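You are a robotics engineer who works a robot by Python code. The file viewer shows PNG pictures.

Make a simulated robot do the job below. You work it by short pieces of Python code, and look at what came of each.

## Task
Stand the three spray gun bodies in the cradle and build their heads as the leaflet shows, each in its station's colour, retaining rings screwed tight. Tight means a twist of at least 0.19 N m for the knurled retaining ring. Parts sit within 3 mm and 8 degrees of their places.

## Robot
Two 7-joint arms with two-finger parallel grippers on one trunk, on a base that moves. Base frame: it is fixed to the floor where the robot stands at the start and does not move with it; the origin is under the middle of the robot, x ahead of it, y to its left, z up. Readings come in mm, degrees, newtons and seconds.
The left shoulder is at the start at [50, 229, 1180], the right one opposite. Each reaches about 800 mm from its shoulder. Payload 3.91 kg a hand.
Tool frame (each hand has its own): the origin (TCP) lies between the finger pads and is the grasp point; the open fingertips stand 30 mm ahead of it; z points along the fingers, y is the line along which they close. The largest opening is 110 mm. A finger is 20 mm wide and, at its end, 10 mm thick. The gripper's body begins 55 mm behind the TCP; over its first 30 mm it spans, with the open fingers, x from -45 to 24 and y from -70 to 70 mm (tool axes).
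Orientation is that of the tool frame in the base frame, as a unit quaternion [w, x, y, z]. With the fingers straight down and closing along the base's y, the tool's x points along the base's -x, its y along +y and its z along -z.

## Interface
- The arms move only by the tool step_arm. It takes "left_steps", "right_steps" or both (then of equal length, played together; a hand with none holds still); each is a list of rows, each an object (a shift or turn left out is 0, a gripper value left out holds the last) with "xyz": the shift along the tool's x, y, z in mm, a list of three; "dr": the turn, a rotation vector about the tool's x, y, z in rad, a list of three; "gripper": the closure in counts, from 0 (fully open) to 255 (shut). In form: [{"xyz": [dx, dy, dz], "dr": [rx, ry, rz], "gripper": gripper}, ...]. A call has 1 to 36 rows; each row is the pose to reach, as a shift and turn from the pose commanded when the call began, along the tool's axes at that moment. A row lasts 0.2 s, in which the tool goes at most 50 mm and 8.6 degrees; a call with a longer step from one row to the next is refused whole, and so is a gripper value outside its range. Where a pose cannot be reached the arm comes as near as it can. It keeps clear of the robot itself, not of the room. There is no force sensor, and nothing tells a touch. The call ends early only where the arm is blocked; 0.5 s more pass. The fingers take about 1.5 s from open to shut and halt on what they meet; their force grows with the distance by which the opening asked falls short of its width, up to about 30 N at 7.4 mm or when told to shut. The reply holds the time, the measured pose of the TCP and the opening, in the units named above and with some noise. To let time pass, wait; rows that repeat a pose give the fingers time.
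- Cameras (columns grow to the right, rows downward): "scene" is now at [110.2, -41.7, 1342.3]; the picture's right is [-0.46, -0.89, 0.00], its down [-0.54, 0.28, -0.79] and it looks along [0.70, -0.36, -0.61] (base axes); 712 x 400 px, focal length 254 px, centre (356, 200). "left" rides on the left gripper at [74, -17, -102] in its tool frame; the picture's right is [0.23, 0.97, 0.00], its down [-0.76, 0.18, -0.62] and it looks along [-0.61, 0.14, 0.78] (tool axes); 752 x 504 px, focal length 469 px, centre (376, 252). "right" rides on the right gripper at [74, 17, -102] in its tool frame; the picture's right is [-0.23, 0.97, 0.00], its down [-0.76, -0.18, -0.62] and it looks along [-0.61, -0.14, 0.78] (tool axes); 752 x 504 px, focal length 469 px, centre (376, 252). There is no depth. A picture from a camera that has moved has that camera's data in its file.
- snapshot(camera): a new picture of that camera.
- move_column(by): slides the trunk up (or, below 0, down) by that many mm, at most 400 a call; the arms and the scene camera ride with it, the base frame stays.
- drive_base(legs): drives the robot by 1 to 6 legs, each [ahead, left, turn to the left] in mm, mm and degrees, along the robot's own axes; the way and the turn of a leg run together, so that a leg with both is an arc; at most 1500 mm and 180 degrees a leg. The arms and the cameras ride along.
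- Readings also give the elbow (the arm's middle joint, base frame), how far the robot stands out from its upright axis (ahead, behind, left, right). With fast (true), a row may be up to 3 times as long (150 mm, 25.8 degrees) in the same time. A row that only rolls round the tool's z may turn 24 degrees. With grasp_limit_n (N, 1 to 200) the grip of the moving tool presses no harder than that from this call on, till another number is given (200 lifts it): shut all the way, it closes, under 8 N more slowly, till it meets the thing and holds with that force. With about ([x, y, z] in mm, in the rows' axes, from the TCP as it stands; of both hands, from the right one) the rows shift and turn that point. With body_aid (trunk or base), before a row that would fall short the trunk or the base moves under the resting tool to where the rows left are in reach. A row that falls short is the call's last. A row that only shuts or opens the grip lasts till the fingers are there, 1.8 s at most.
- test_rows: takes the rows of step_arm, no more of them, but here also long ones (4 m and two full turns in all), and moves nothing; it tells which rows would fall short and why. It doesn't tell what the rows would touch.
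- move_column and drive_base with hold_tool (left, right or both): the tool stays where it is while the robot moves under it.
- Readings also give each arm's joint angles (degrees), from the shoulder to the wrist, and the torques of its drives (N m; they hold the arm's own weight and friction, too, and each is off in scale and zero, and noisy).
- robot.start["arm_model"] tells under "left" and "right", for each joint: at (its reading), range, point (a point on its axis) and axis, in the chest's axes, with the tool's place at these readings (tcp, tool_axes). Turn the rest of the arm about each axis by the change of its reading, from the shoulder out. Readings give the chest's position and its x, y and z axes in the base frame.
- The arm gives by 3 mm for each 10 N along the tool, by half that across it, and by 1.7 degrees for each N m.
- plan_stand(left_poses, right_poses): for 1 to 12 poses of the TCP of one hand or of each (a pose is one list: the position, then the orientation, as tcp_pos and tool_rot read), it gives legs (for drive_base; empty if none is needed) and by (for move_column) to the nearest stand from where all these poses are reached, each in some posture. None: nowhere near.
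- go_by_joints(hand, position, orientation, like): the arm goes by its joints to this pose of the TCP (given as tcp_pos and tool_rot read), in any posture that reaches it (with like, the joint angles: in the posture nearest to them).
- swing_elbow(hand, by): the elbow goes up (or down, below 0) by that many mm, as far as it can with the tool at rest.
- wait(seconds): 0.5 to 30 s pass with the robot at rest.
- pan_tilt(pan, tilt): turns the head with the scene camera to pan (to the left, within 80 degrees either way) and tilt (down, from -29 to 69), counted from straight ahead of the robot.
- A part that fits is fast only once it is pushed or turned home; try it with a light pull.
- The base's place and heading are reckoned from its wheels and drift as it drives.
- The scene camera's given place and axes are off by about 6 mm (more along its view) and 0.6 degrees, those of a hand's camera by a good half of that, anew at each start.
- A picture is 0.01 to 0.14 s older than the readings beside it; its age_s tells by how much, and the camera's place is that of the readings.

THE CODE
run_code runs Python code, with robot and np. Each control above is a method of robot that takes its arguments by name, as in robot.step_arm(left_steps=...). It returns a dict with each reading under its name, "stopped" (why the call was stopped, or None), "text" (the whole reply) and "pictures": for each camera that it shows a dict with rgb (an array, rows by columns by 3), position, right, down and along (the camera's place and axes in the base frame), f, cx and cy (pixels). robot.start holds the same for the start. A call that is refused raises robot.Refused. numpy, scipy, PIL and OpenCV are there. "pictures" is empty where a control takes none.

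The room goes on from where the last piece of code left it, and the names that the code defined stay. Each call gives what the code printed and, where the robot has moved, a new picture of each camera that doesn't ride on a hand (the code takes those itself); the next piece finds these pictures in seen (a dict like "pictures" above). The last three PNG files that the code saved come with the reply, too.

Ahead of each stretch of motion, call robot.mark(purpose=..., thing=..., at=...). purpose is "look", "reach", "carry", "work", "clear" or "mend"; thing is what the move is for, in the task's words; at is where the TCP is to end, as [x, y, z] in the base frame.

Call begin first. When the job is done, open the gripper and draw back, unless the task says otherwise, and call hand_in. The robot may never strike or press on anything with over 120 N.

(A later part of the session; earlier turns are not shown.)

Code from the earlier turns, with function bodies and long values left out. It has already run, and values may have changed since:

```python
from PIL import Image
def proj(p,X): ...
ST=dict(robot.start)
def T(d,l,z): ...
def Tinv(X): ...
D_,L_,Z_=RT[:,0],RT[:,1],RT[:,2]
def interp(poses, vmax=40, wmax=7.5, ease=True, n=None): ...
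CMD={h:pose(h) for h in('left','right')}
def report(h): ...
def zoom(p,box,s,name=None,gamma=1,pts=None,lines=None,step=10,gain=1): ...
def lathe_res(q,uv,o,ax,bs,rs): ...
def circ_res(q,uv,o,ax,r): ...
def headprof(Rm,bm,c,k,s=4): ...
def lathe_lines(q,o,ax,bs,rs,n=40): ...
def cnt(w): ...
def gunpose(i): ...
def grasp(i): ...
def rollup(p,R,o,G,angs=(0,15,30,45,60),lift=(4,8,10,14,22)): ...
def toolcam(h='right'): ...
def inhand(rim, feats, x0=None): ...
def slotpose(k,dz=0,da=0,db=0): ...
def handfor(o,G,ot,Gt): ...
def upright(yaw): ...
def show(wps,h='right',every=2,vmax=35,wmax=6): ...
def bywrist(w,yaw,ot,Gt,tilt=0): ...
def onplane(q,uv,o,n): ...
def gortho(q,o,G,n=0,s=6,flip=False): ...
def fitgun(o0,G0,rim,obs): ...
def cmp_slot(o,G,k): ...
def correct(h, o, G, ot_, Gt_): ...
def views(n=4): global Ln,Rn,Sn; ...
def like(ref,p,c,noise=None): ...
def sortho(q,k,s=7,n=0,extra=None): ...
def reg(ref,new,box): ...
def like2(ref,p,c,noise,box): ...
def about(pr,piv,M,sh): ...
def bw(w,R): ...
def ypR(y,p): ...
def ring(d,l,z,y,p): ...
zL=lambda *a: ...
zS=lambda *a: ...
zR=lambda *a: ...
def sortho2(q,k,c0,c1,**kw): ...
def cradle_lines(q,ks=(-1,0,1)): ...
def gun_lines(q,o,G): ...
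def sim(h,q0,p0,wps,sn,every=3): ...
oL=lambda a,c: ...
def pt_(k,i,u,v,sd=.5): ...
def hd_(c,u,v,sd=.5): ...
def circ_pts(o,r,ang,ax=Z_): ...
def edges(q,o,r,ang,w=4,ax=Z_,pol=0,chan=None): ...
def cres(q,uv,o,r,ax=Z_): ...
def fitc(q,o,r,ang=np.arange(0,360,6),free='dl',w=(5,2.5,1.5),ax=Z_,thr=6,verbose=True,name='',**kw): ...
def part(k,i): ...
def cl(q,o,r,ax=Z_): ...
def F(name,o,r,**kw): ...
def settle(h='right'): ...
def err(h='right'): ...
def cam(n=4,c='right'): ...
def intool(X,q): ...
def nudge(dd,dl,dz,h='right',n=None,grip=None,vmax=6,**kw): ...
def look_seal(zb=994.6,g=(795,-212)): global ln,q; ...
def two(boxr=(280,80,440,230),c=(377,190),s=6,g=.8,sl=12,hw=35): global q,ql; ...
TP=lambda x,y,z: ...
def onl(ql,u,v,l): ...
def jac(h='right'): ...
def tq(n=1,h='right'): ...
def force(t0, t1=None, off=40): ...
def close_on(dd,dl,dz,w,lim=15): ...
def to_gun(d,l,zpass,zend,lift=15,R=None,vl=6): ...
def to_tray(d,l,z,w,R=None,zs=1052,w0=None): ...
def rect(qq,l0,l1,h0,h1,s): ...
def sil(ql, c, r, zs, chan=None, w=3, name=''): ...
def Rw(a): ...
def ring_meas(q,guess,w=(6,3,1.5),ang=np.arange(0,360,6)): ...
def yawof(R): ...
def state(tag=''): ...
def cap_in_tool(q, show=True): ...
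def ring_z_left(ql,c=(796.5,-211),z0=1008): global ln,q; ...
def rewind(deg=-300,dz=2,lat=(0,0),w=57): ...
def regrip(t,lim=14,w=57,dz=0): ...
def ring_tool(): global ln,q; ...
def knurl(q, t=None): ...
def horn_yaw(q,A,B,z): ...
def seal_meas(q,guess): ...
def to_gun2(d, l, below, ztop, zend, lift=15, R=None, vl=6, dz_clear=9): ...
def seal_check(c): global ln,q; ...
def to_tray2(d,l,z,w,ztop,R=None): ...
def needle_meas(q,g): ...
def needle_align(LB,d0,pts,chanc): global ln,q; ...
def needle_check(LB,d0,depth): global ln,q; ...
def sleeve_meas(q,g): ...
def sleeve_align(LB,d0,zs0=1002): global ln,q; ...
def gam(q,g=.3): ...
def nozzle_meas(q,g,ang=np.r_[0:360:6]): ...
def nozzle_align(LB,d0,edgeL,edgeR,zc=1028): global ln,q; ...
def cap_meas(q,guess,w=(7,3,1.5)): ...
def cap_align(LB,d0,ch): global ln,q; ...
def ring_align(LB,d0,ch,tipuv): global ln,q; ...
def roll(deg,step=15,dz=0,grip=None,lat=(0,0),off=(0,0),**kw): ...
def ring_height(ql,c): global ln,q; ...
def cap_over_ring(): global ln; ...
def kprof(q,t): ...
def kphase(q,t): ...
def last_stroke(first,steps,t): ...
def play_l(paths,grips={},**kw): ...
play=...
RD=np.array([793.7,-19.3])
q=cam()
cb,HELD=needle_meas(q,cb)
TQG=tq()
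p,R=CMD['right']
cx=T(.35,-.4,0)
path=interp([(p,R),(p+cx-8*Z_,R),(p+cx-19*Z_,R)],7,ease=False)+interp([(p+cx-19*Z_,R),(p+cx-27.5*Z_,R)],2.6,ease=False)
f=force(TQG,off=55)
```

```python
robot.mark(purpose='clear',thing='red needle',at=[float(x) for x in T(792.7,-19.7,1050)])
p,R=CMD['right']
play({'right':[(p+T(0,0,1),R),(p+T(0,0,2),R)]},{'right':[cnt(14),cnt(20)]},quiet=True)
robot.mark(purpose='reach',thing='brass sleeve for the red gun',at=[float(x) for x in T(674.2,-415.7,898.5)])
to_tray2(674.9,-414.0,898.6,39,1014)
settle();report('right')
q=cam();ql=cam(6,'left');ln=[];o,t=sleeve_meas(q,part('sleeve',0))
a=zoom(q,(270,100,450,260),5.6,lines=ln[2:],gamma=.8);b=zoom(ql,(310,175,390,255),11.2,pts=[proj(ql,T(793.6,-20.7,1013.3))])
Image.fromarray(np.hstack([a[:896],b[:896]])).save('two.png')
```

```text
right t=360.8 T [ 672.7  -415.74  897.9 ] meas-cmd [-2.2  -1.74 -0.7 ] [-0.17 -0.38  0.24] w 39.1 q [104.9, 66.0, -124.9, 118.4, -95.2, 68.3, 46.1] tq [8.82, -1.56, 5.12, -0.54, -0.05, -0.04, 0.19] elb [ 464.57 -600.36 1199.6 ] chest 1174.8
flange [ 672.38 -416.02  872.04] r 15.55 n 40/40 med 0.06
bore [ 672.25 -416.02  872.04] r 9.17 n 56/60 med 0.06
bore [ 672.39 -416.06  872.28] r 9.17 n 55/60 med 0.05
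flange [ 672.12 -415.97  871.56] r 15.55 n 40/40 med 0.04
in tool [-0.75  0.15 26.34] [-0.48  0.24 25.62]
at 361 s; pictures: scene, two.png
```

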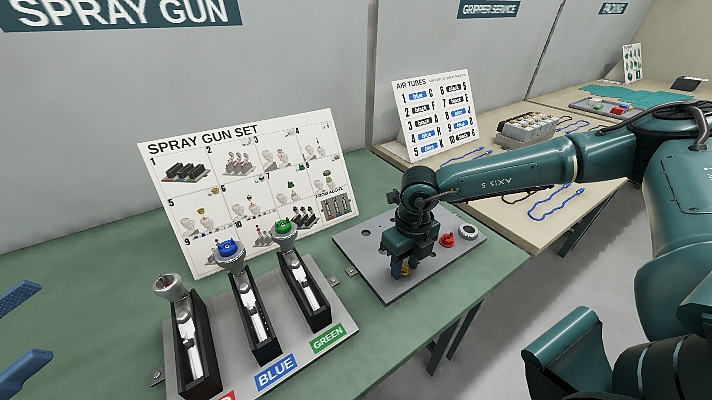

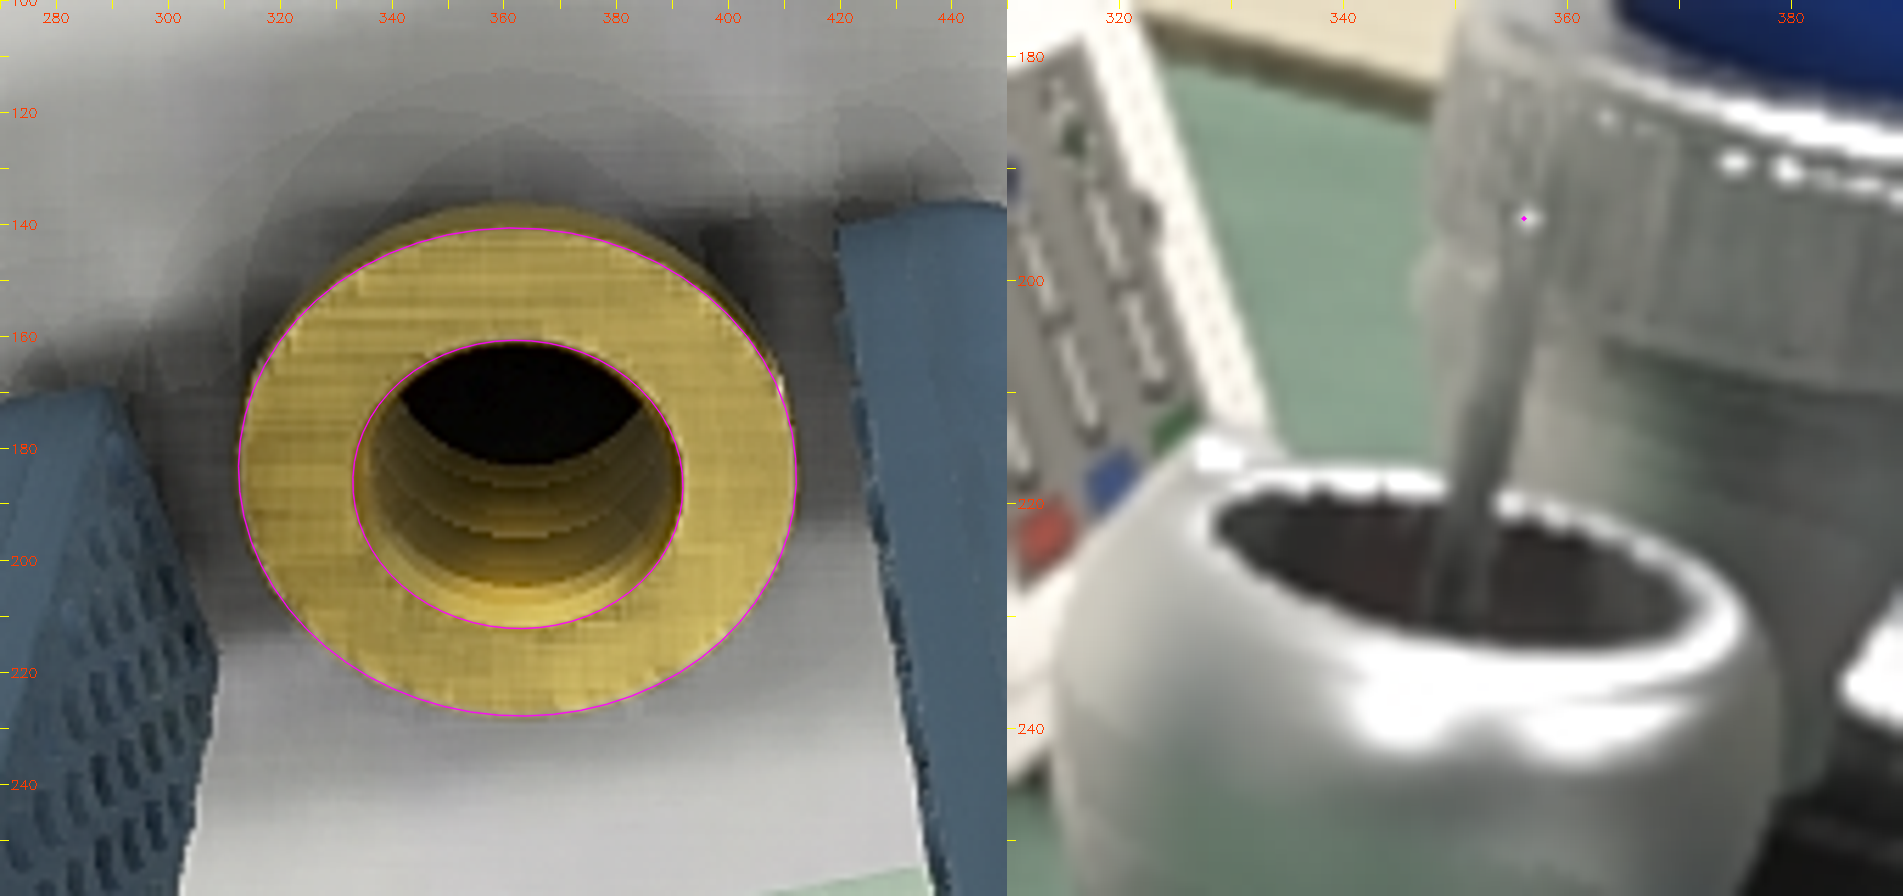

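```python
close_on(-.4,-.4,-.5,39,20)
q=cam();ln=[];o,HELD=sleeve_meas(q,o)
assert 28<ST['right_width']<32 and HELD[2]<27.3
robot.mark(purpose='carry',thing='brass sleeve to the red gun',at=[float(x) for x in T(RD[0],RD[1],1026)])
to_gun2(RD[0]-HELD[0],RD[1]-.1,43,1014,1047,lift=18)
settle();report('right');TQG=tq()
two(boxr=(270,70,450,240),c=(354,205),hw=55,s=5.3)
```

```text
right t=361.7 T [ 674.06 -415.38  897.7 ] meas-cmd [-0.44 -0.98 -0.4 ] [-0.17 -0.38  0.24] w 30.0 q [104.7, 66.0, -124.9, 118.3, -95.3, 68.2, 46.1] tq [9.41, -1.31, 5.32, -0.34, -0.02, 0.07, 0.17] elb [ 464.88 -599.72 1200.7 ] chest 1174.8
flange [ 673.01 -414.85  871.56] r 15.55 n 38/40 med 0.08
bore [ 672.79 -414.89  871.56] r 9.17 n 50/60 med 0.13
bore [ 673.47 -415.    872.69] r 9.17 n 51/60 med 0.07
flange [ 673.45 -414.97  872.38] r 15.55 n 40/40 med 0.05
in tool [-0.77 -0.49 25.32] [-0.75 -0.46 25.01]
right t=366.7 T [ 793.19  -21.11 1044.9 ] meas-cmd [-1.28 -1.71 -2.1 ] [-0.17 -0.38  0.24] w 30.0 q [108.5, -7.4, -105.0, 66.8, -66.4, 82.1, 64.6] tq [13.91, 3.42, 4.98, -2.49, -0.07, -0.01, 0.19] elb [ 645.21 -279.99 1267.6 ] chest 1176.1
at 367 s; pictures: scene, two.png
```

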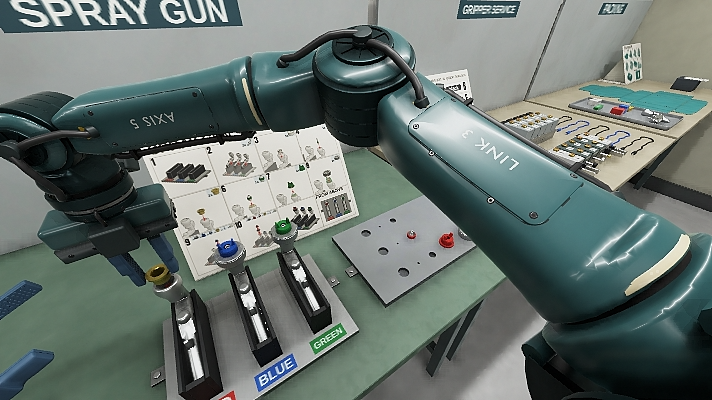

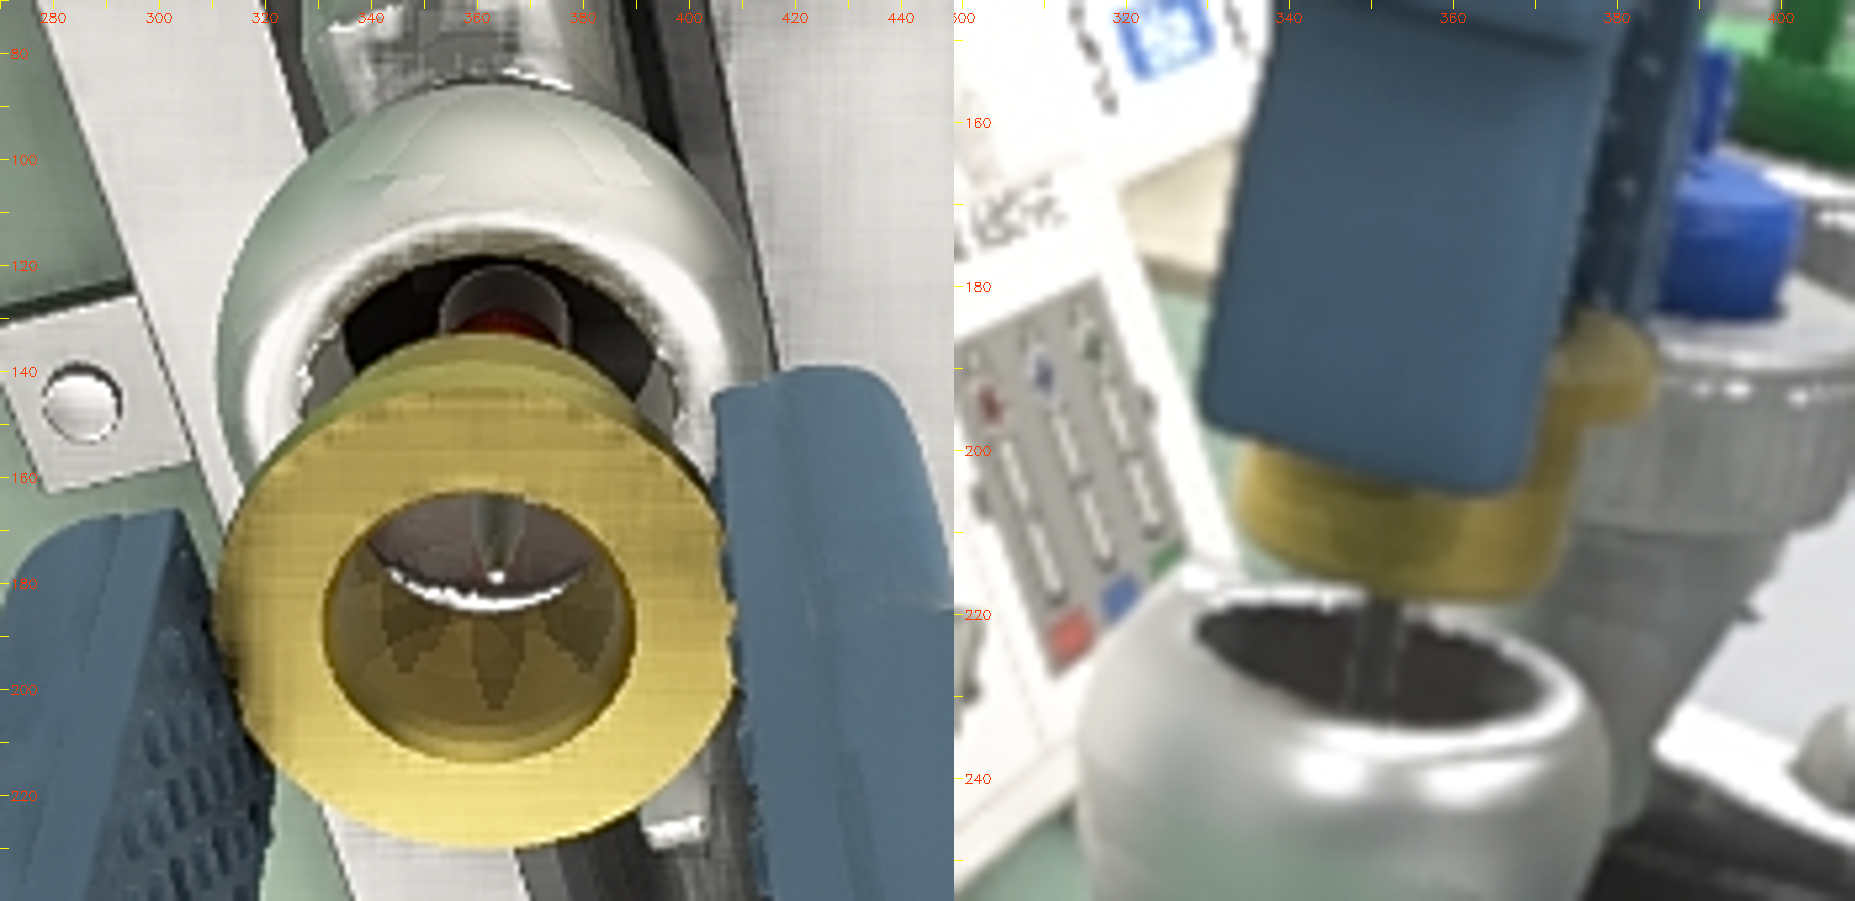

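```python
import inspect
two()
gap=sleeve_align(-20.7,793.7,zs0=1003)
state()
```

```text
flange [ 792.56  -20.69 1019.58] r 15.55 n 34/40 med 0.05
bore0 [794.87 -21.39 994.6 ] r 12.42 n 31/44 med 0.13
bore L [793.67 -20.7  994.77] r 12.30 n 36/48 med 0.16
sleeve d 793.72 r 11.25 [0.   0.02 0.   0.05 0.1 ]
sleeve bot L [ 793.72  -20.   1001.25] r 10.80 n 6/28 med 0.42
bore [795.4  -21.65 996.1 ] r 12.42 n 34/44 med 0.14
gap 6.476382940414965 need R [  2.84  -0.96 -23.48] need L d -0.05514419622920741
 t=366.7 cmd [ 794.5  -19.4 1047. ] meas [ 793.2  -21.1 1044.9] yaw 0.0 lag 0.24 q7 64.6 tq7 0.19 F [0. 0. 0.] w 30.0
at 367 s; pictures: two.png, l.png, r.png
```

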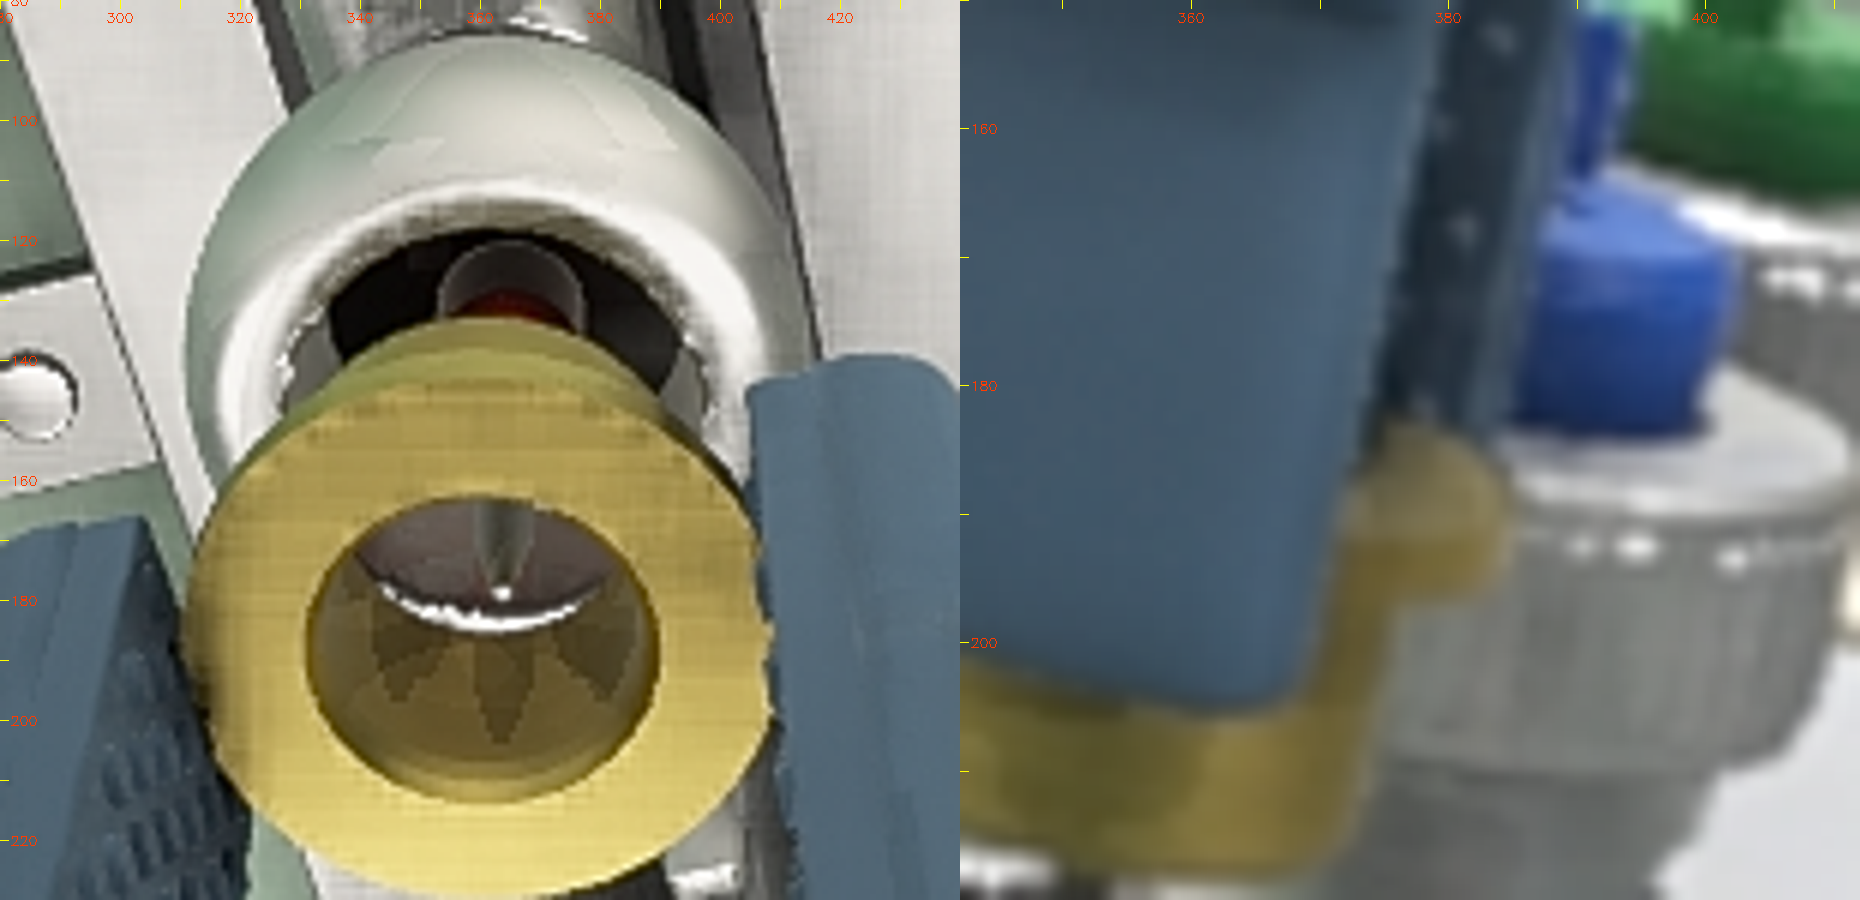

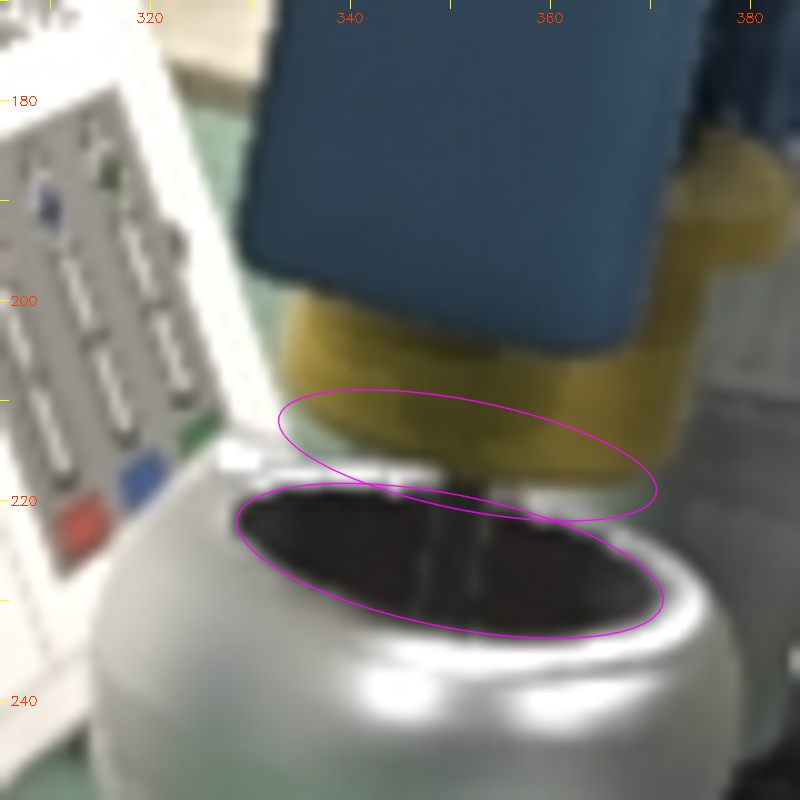

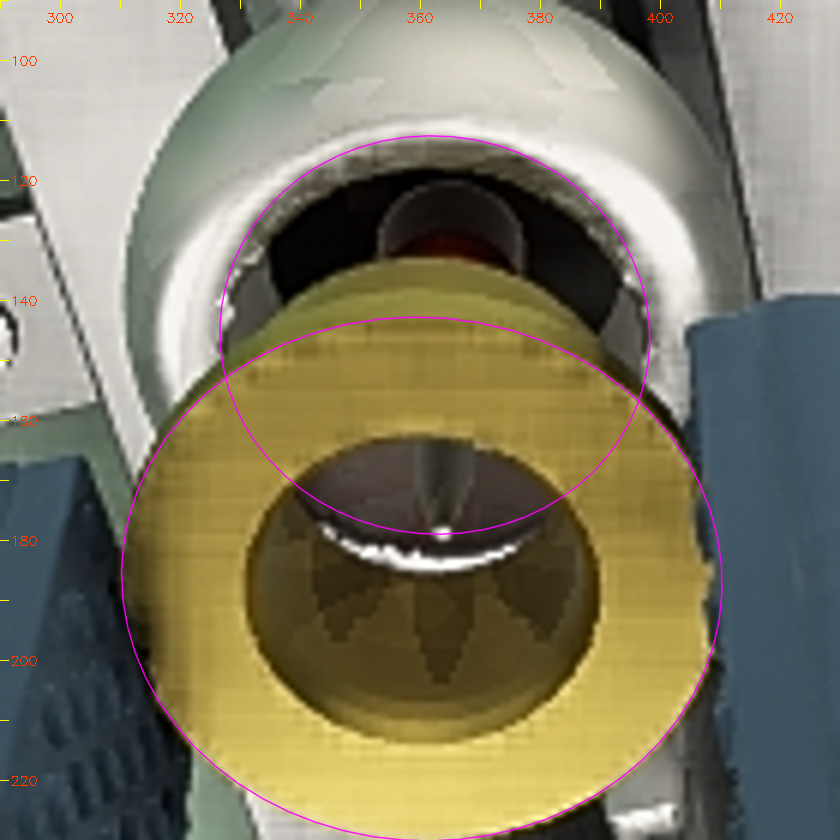

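```python
robot.mark(purpose='carry',thing='brass sleeve into the red gun',at=list(np.round(CMD['right'][0]+T(0.1,-.6,-19),1)))
p,R=CMD['right']
play({'right':[(p+T(.1,-.6,-2.5),R),(p+T(.1,-.6,-6),R),(p+T(.1,-.6,-9),R),(p+T(.1,-.6,-11),R)]},quiet=True)
state();two(c=(352,215))
```

```text
t=367.9 cmd [ 794.6  -20.  1036. ] meas [ 793.6  -20.8 1034.9] yaw 0.0 lag 0.24 q7 64.8 tq7 0.21 F [-0.  -0.1  0.3] w 30.0
at 368 s; pictures: scene, two.png
```

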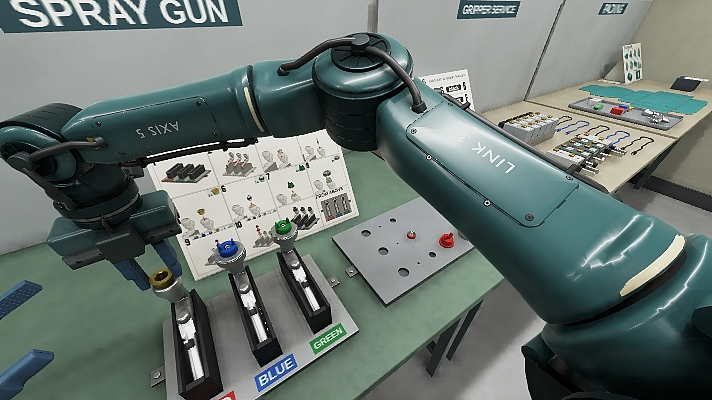

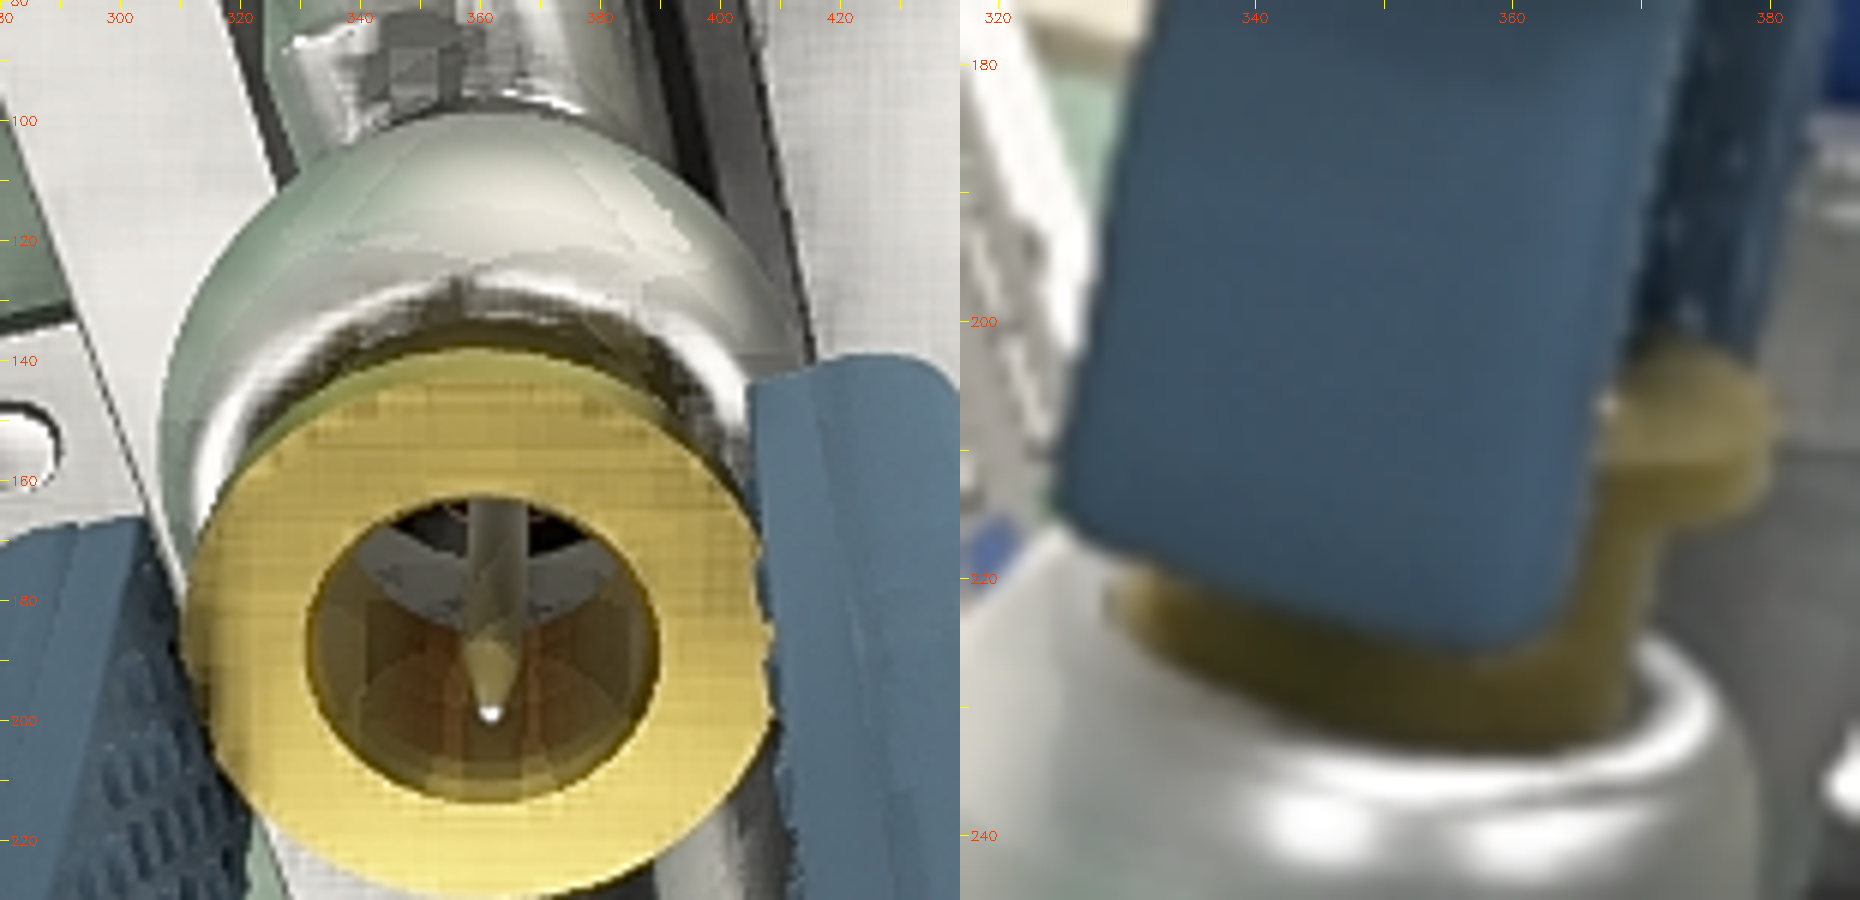

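```python
p,R=CMD['right']
play({'right':[(p+T(0,-.1,-3),R),(p+T(0,-.1,-6),R),(p+T(0,-.1,-8),R)]},quiet=True)
state()
f=force(TQG,off=25)
if abs(f[2])<8:
    robot.mark(purpose='clear',thing='brass sleeve in the red gun',at=list(np.round(CMD['right'][0],1)))
    p,R=CMD['right']
    play({'right':[(p,R)]},{'right':[cnt(39)]},quiet=True)
    state()
two(c=(352,215))
```

```text
t=368.9 cmd [ 794.6  -20.1 1028. ] meas [ 793.6  -22.3 1026.9] yaw 0.0 lag 0.24 q7 65.1 tq7 0.19 F [0.1 0.5 1.1] w 30.0
 t=369.4 cmd [ 794.6  -20.1 1028. ] meas [ 793.5  -22.4 1026.8] yaw 0.0 lag 0.24 q7 65.1 tq7 0.21 F [-0.   0.1  0.2] w 39.0
at 369 s; pictures: scene, two.png
```

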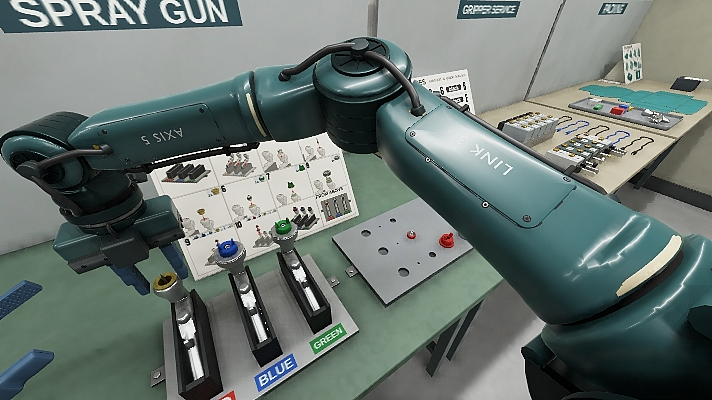

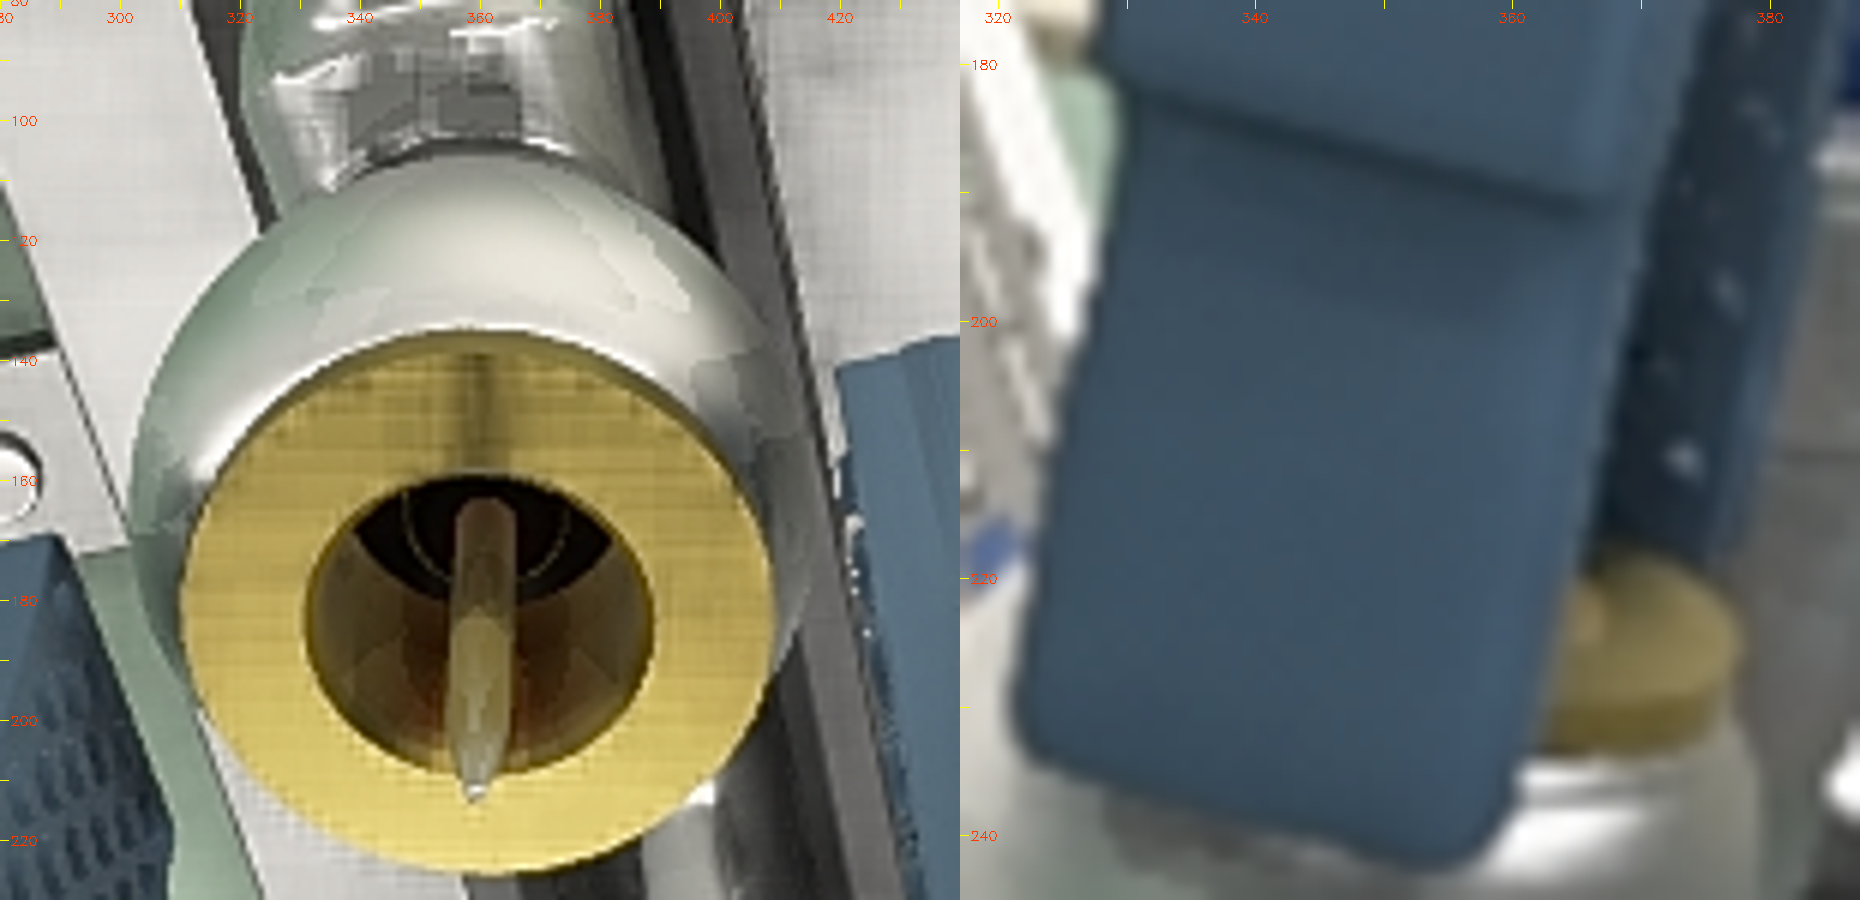

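```python
robot.mark(purpose='reach',thing='red nozzle',at=list(np.round(T(746.9,-503.7,898.8),1)))
to_tray2(746.9,-503.7,898.8,30,1014)
settle();state()
q=cam();ln=[]
zoom(q,(290,110,430,250),6,'r.png')
```

```text
t=374.2 cmd [ 746.9 -503.7  898.8] meas [ 746.  -506.2  896.2] yaw -0.0 lag 0.11 q7 22.6 tq7 0.21 F [ 0.2 -1.7  1.1] w 30.4
at 374 s; pictures: scene, r.png
```

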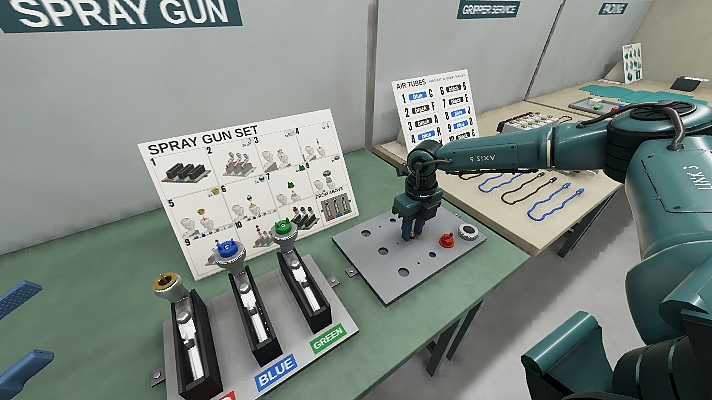

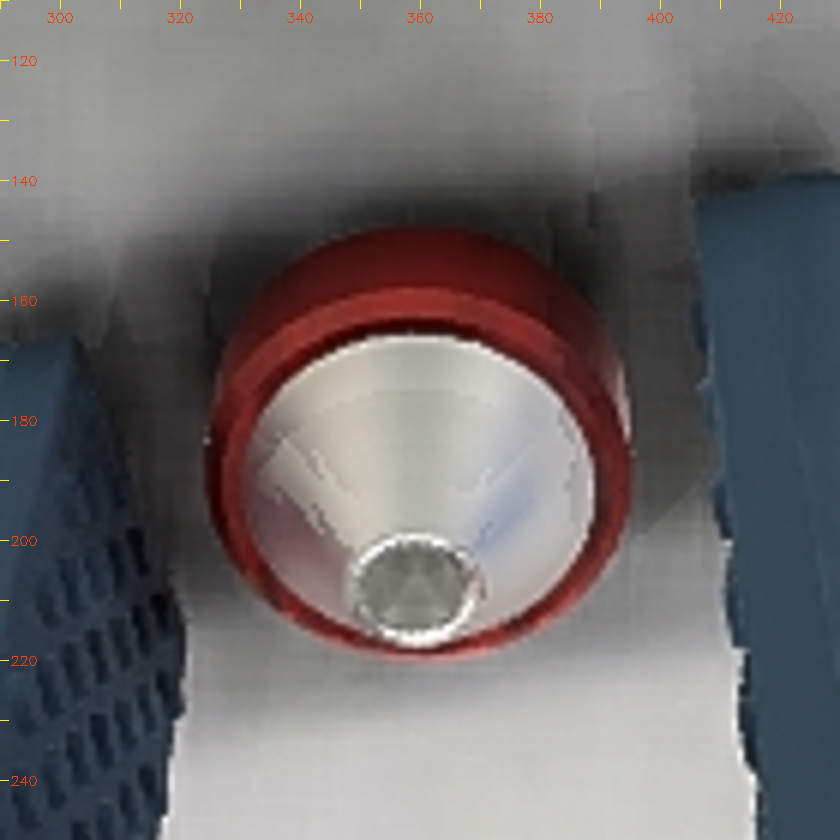

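```python
def nozzle_meas(q,g,ang=np.r_[0:360:6],ch=(0,-1,-1)):
    oc,rc=F('cone base',g,9.08,free='dl',chan=ch,w=(7,3,1.5),ang=ang)
    oc,rc=F('cone base',oc,9.08,free='dlz',chan=ch,w=(2,1.5),ang=ang)
    t=intool(oc,q);print('in tool',t);return oc,t
q=cam();ln=[]
oc,t=nozzle_meas(q,T(746.0,-506,873.5))
zoom(q,(300,130,420,240),7,'r.png',lines=ln)
print(Tinv(q['tcp'][0]))
```

```text
cone base [ 745.78 -505.74  873.5 ] r 9.08 n 59/60 med 0.06
cone base [ 745.42 -505.65  872.86] r 9.08 n 58/60 med 0.03
in tool [-0.59 -0.6  23.34]
[ 746.04 -506.19  896.2 ]
at 374 s; pictures: r.png
```

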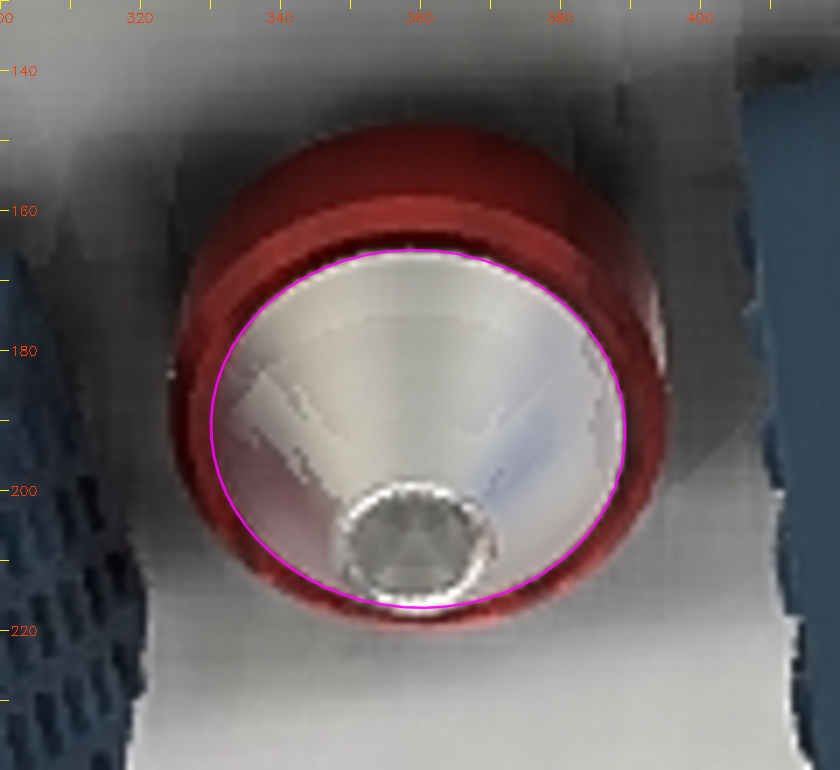

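```python
close_on(-.3,.3,0,28,20)
state()
q=cam();ln=[]
oc,t=nozzle_meas(q,T(745.5,-505.6,873));HELD=np.array(t)
zoom(q,(300,130,420,240),7,'r.png',lines=ln)
```

```text
right t=375.4 T [ 746.02 -506.41  896.8 ] meas-cmd [-0.58 -3.01 -2.  ] [-0.13  0.09  0.11] w 21.1 q [101.7, 63.1, -122.0, 93.7, -85.9, 68.2, 22.7] tq [10.85, -0.9, 5.56, -1.22, -0.04, -0.05, 0.17] elb [ 480.73 -594.48 1194.7 ] chest 1176.2
 t=375.4 cmd [ 746.6 -503.4  898.8] meas [ 746.  -506.4  896.8] yaw -0.0 lag 0.11 q7 22.7 tq7 0.17 F [-0.2 -1.7  1.6] w 21.1
cone base [ 746.02 -506.09  873.  ] r 9.08 n 59/60 med 0.04
cone base [ 746.15 -506.12  873.23] r 9.08 n 59/60 med 0.04
in tool [ 0.17 -0.34 23.57]
at 375 s; pictures: scene, r.png
```

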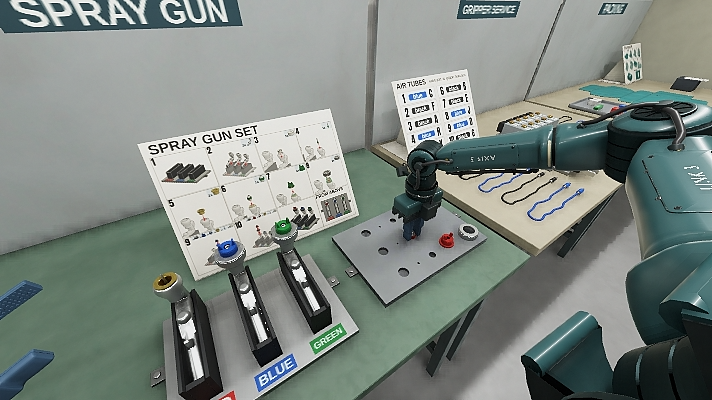

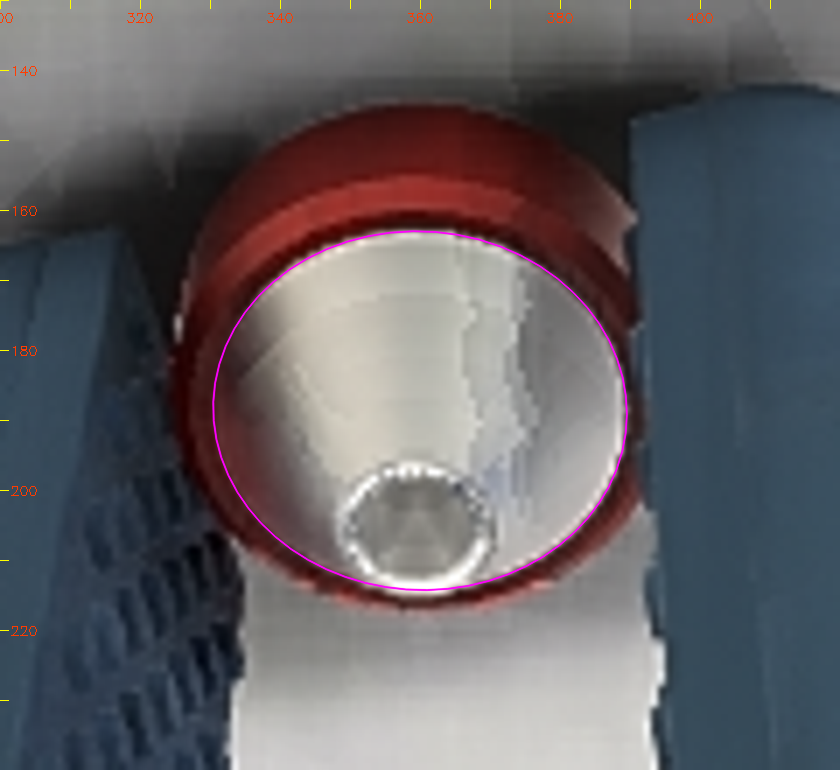

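```python
RD=(793.8,-19.6)
robot.mark(purpose='carry',thing='red nozzle onto the red gun',at=list(np.round(T(RD[0]-HELD[0],RD[1],1028),1)))
to_gun2(RD[0]-HELD[0],RD[1],42,1014,1060,lift=13)
settle();TQG=tq();state()
two(c=(355,200),hw=42)
```

```text
t=380.4 cmd [ 793.6  -19.6 1061. ] meas [ 790.7  -19.  1059.9] yaw 0.0 lag 0.24 q7 64.2 tq7 0.2 F [0. 0. 0.] w 21.1
at 380 s; pictures: scene, two.png
```

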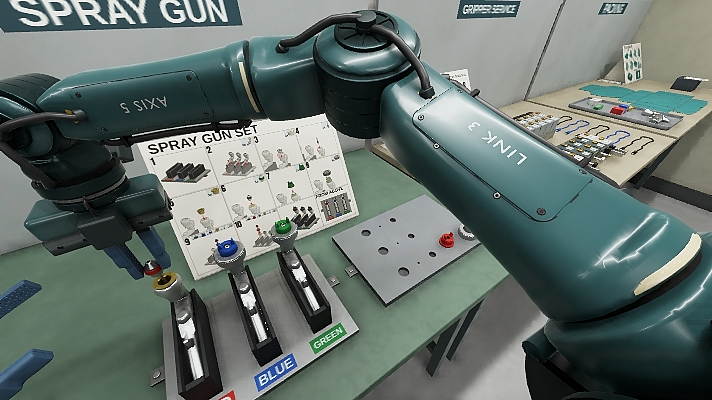

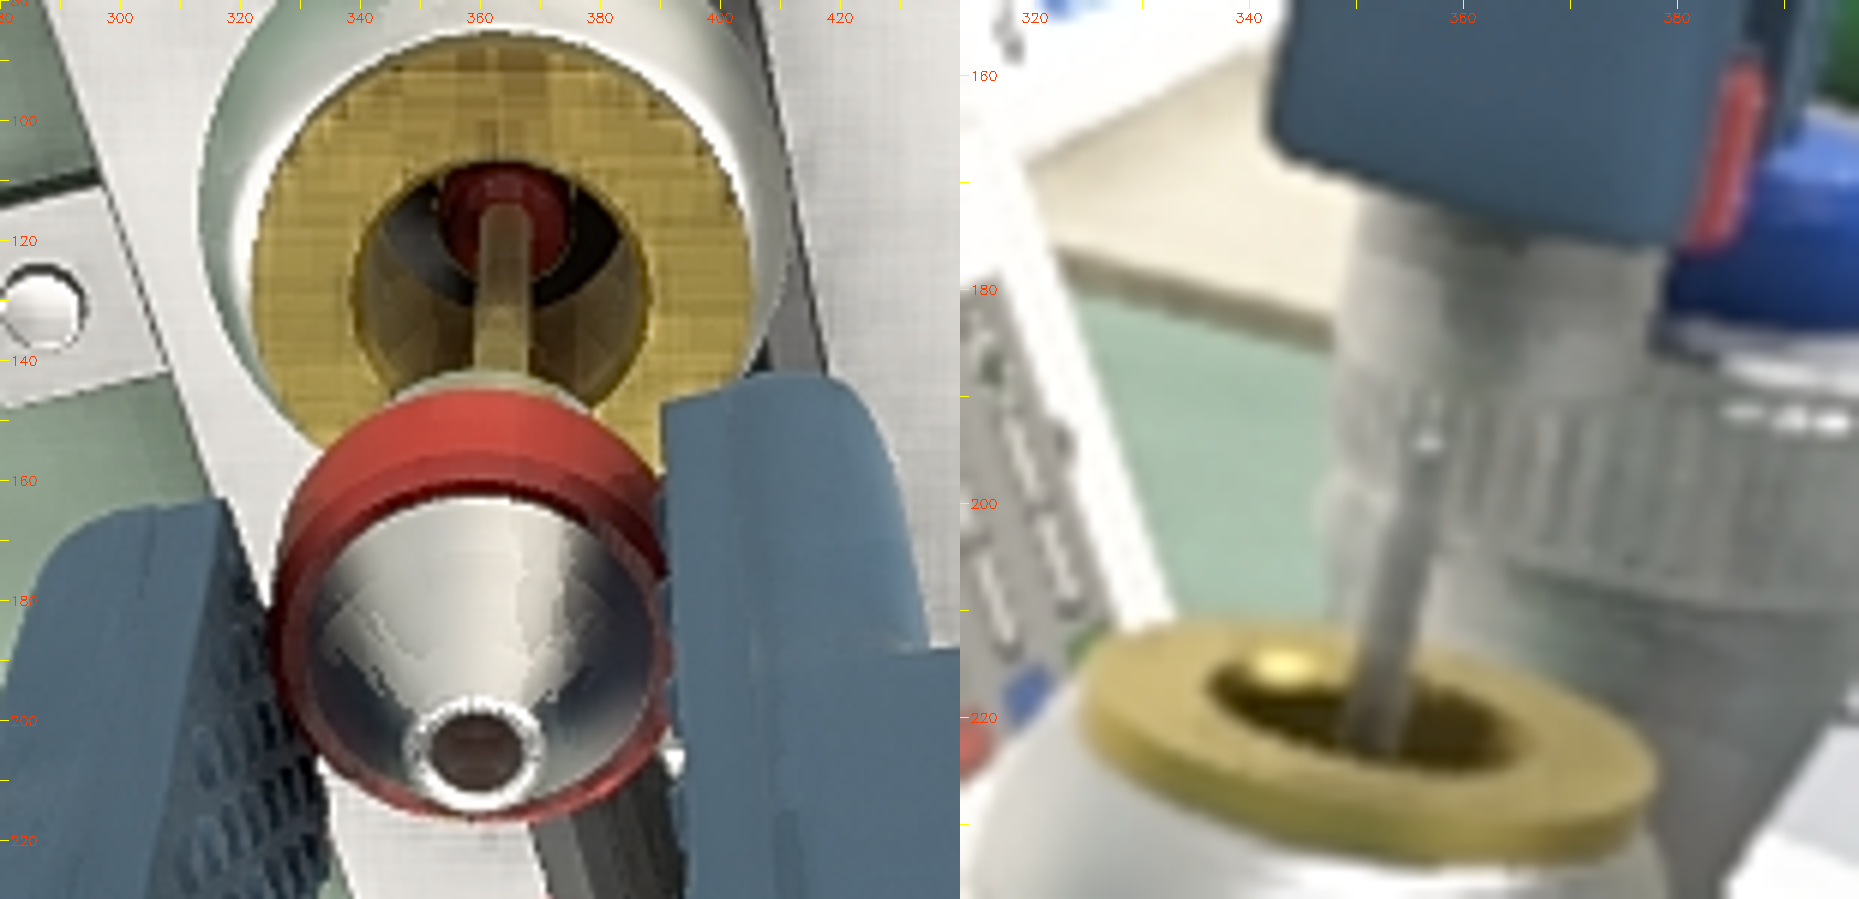

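```python
src=inspect.getsource(nozzle_align).replace("chan=(-1,-1,0),w=(2.5,1.5),ang=np.r_[-70:70:5]","chan=(0,-1,-1),w=(2.5,1.5),ang=np.r_[-70:70:5]")
exec(src)
nozzle_align(-20.7,793.7,(349.0,178.2),(378.2,182))
```

```text
cone base [ 790.86  -18.71 1036.33] r 9.08 n 21/28 med 0.03
sleeve bore [792.66 -19.62 997.6 ] r 9.20 n 52/53 med 0.10
need (reading z) [  1.86  -0.89 -38.73] gap 38.72651275218834
flange top [793.6  -20.7  998.17] r 15.55 n 30/32 med 0.08
flange bot [793.5  -20.7  995.85] r 15.55 n 27/36 med 0.11
stub [ 799.18  -19.81 1021.38] [ 782.9   -19.81 1023.22] 791.0407379336623 need L d 2.509987686095542
at 380 s; pictures: r.png, l.png
```

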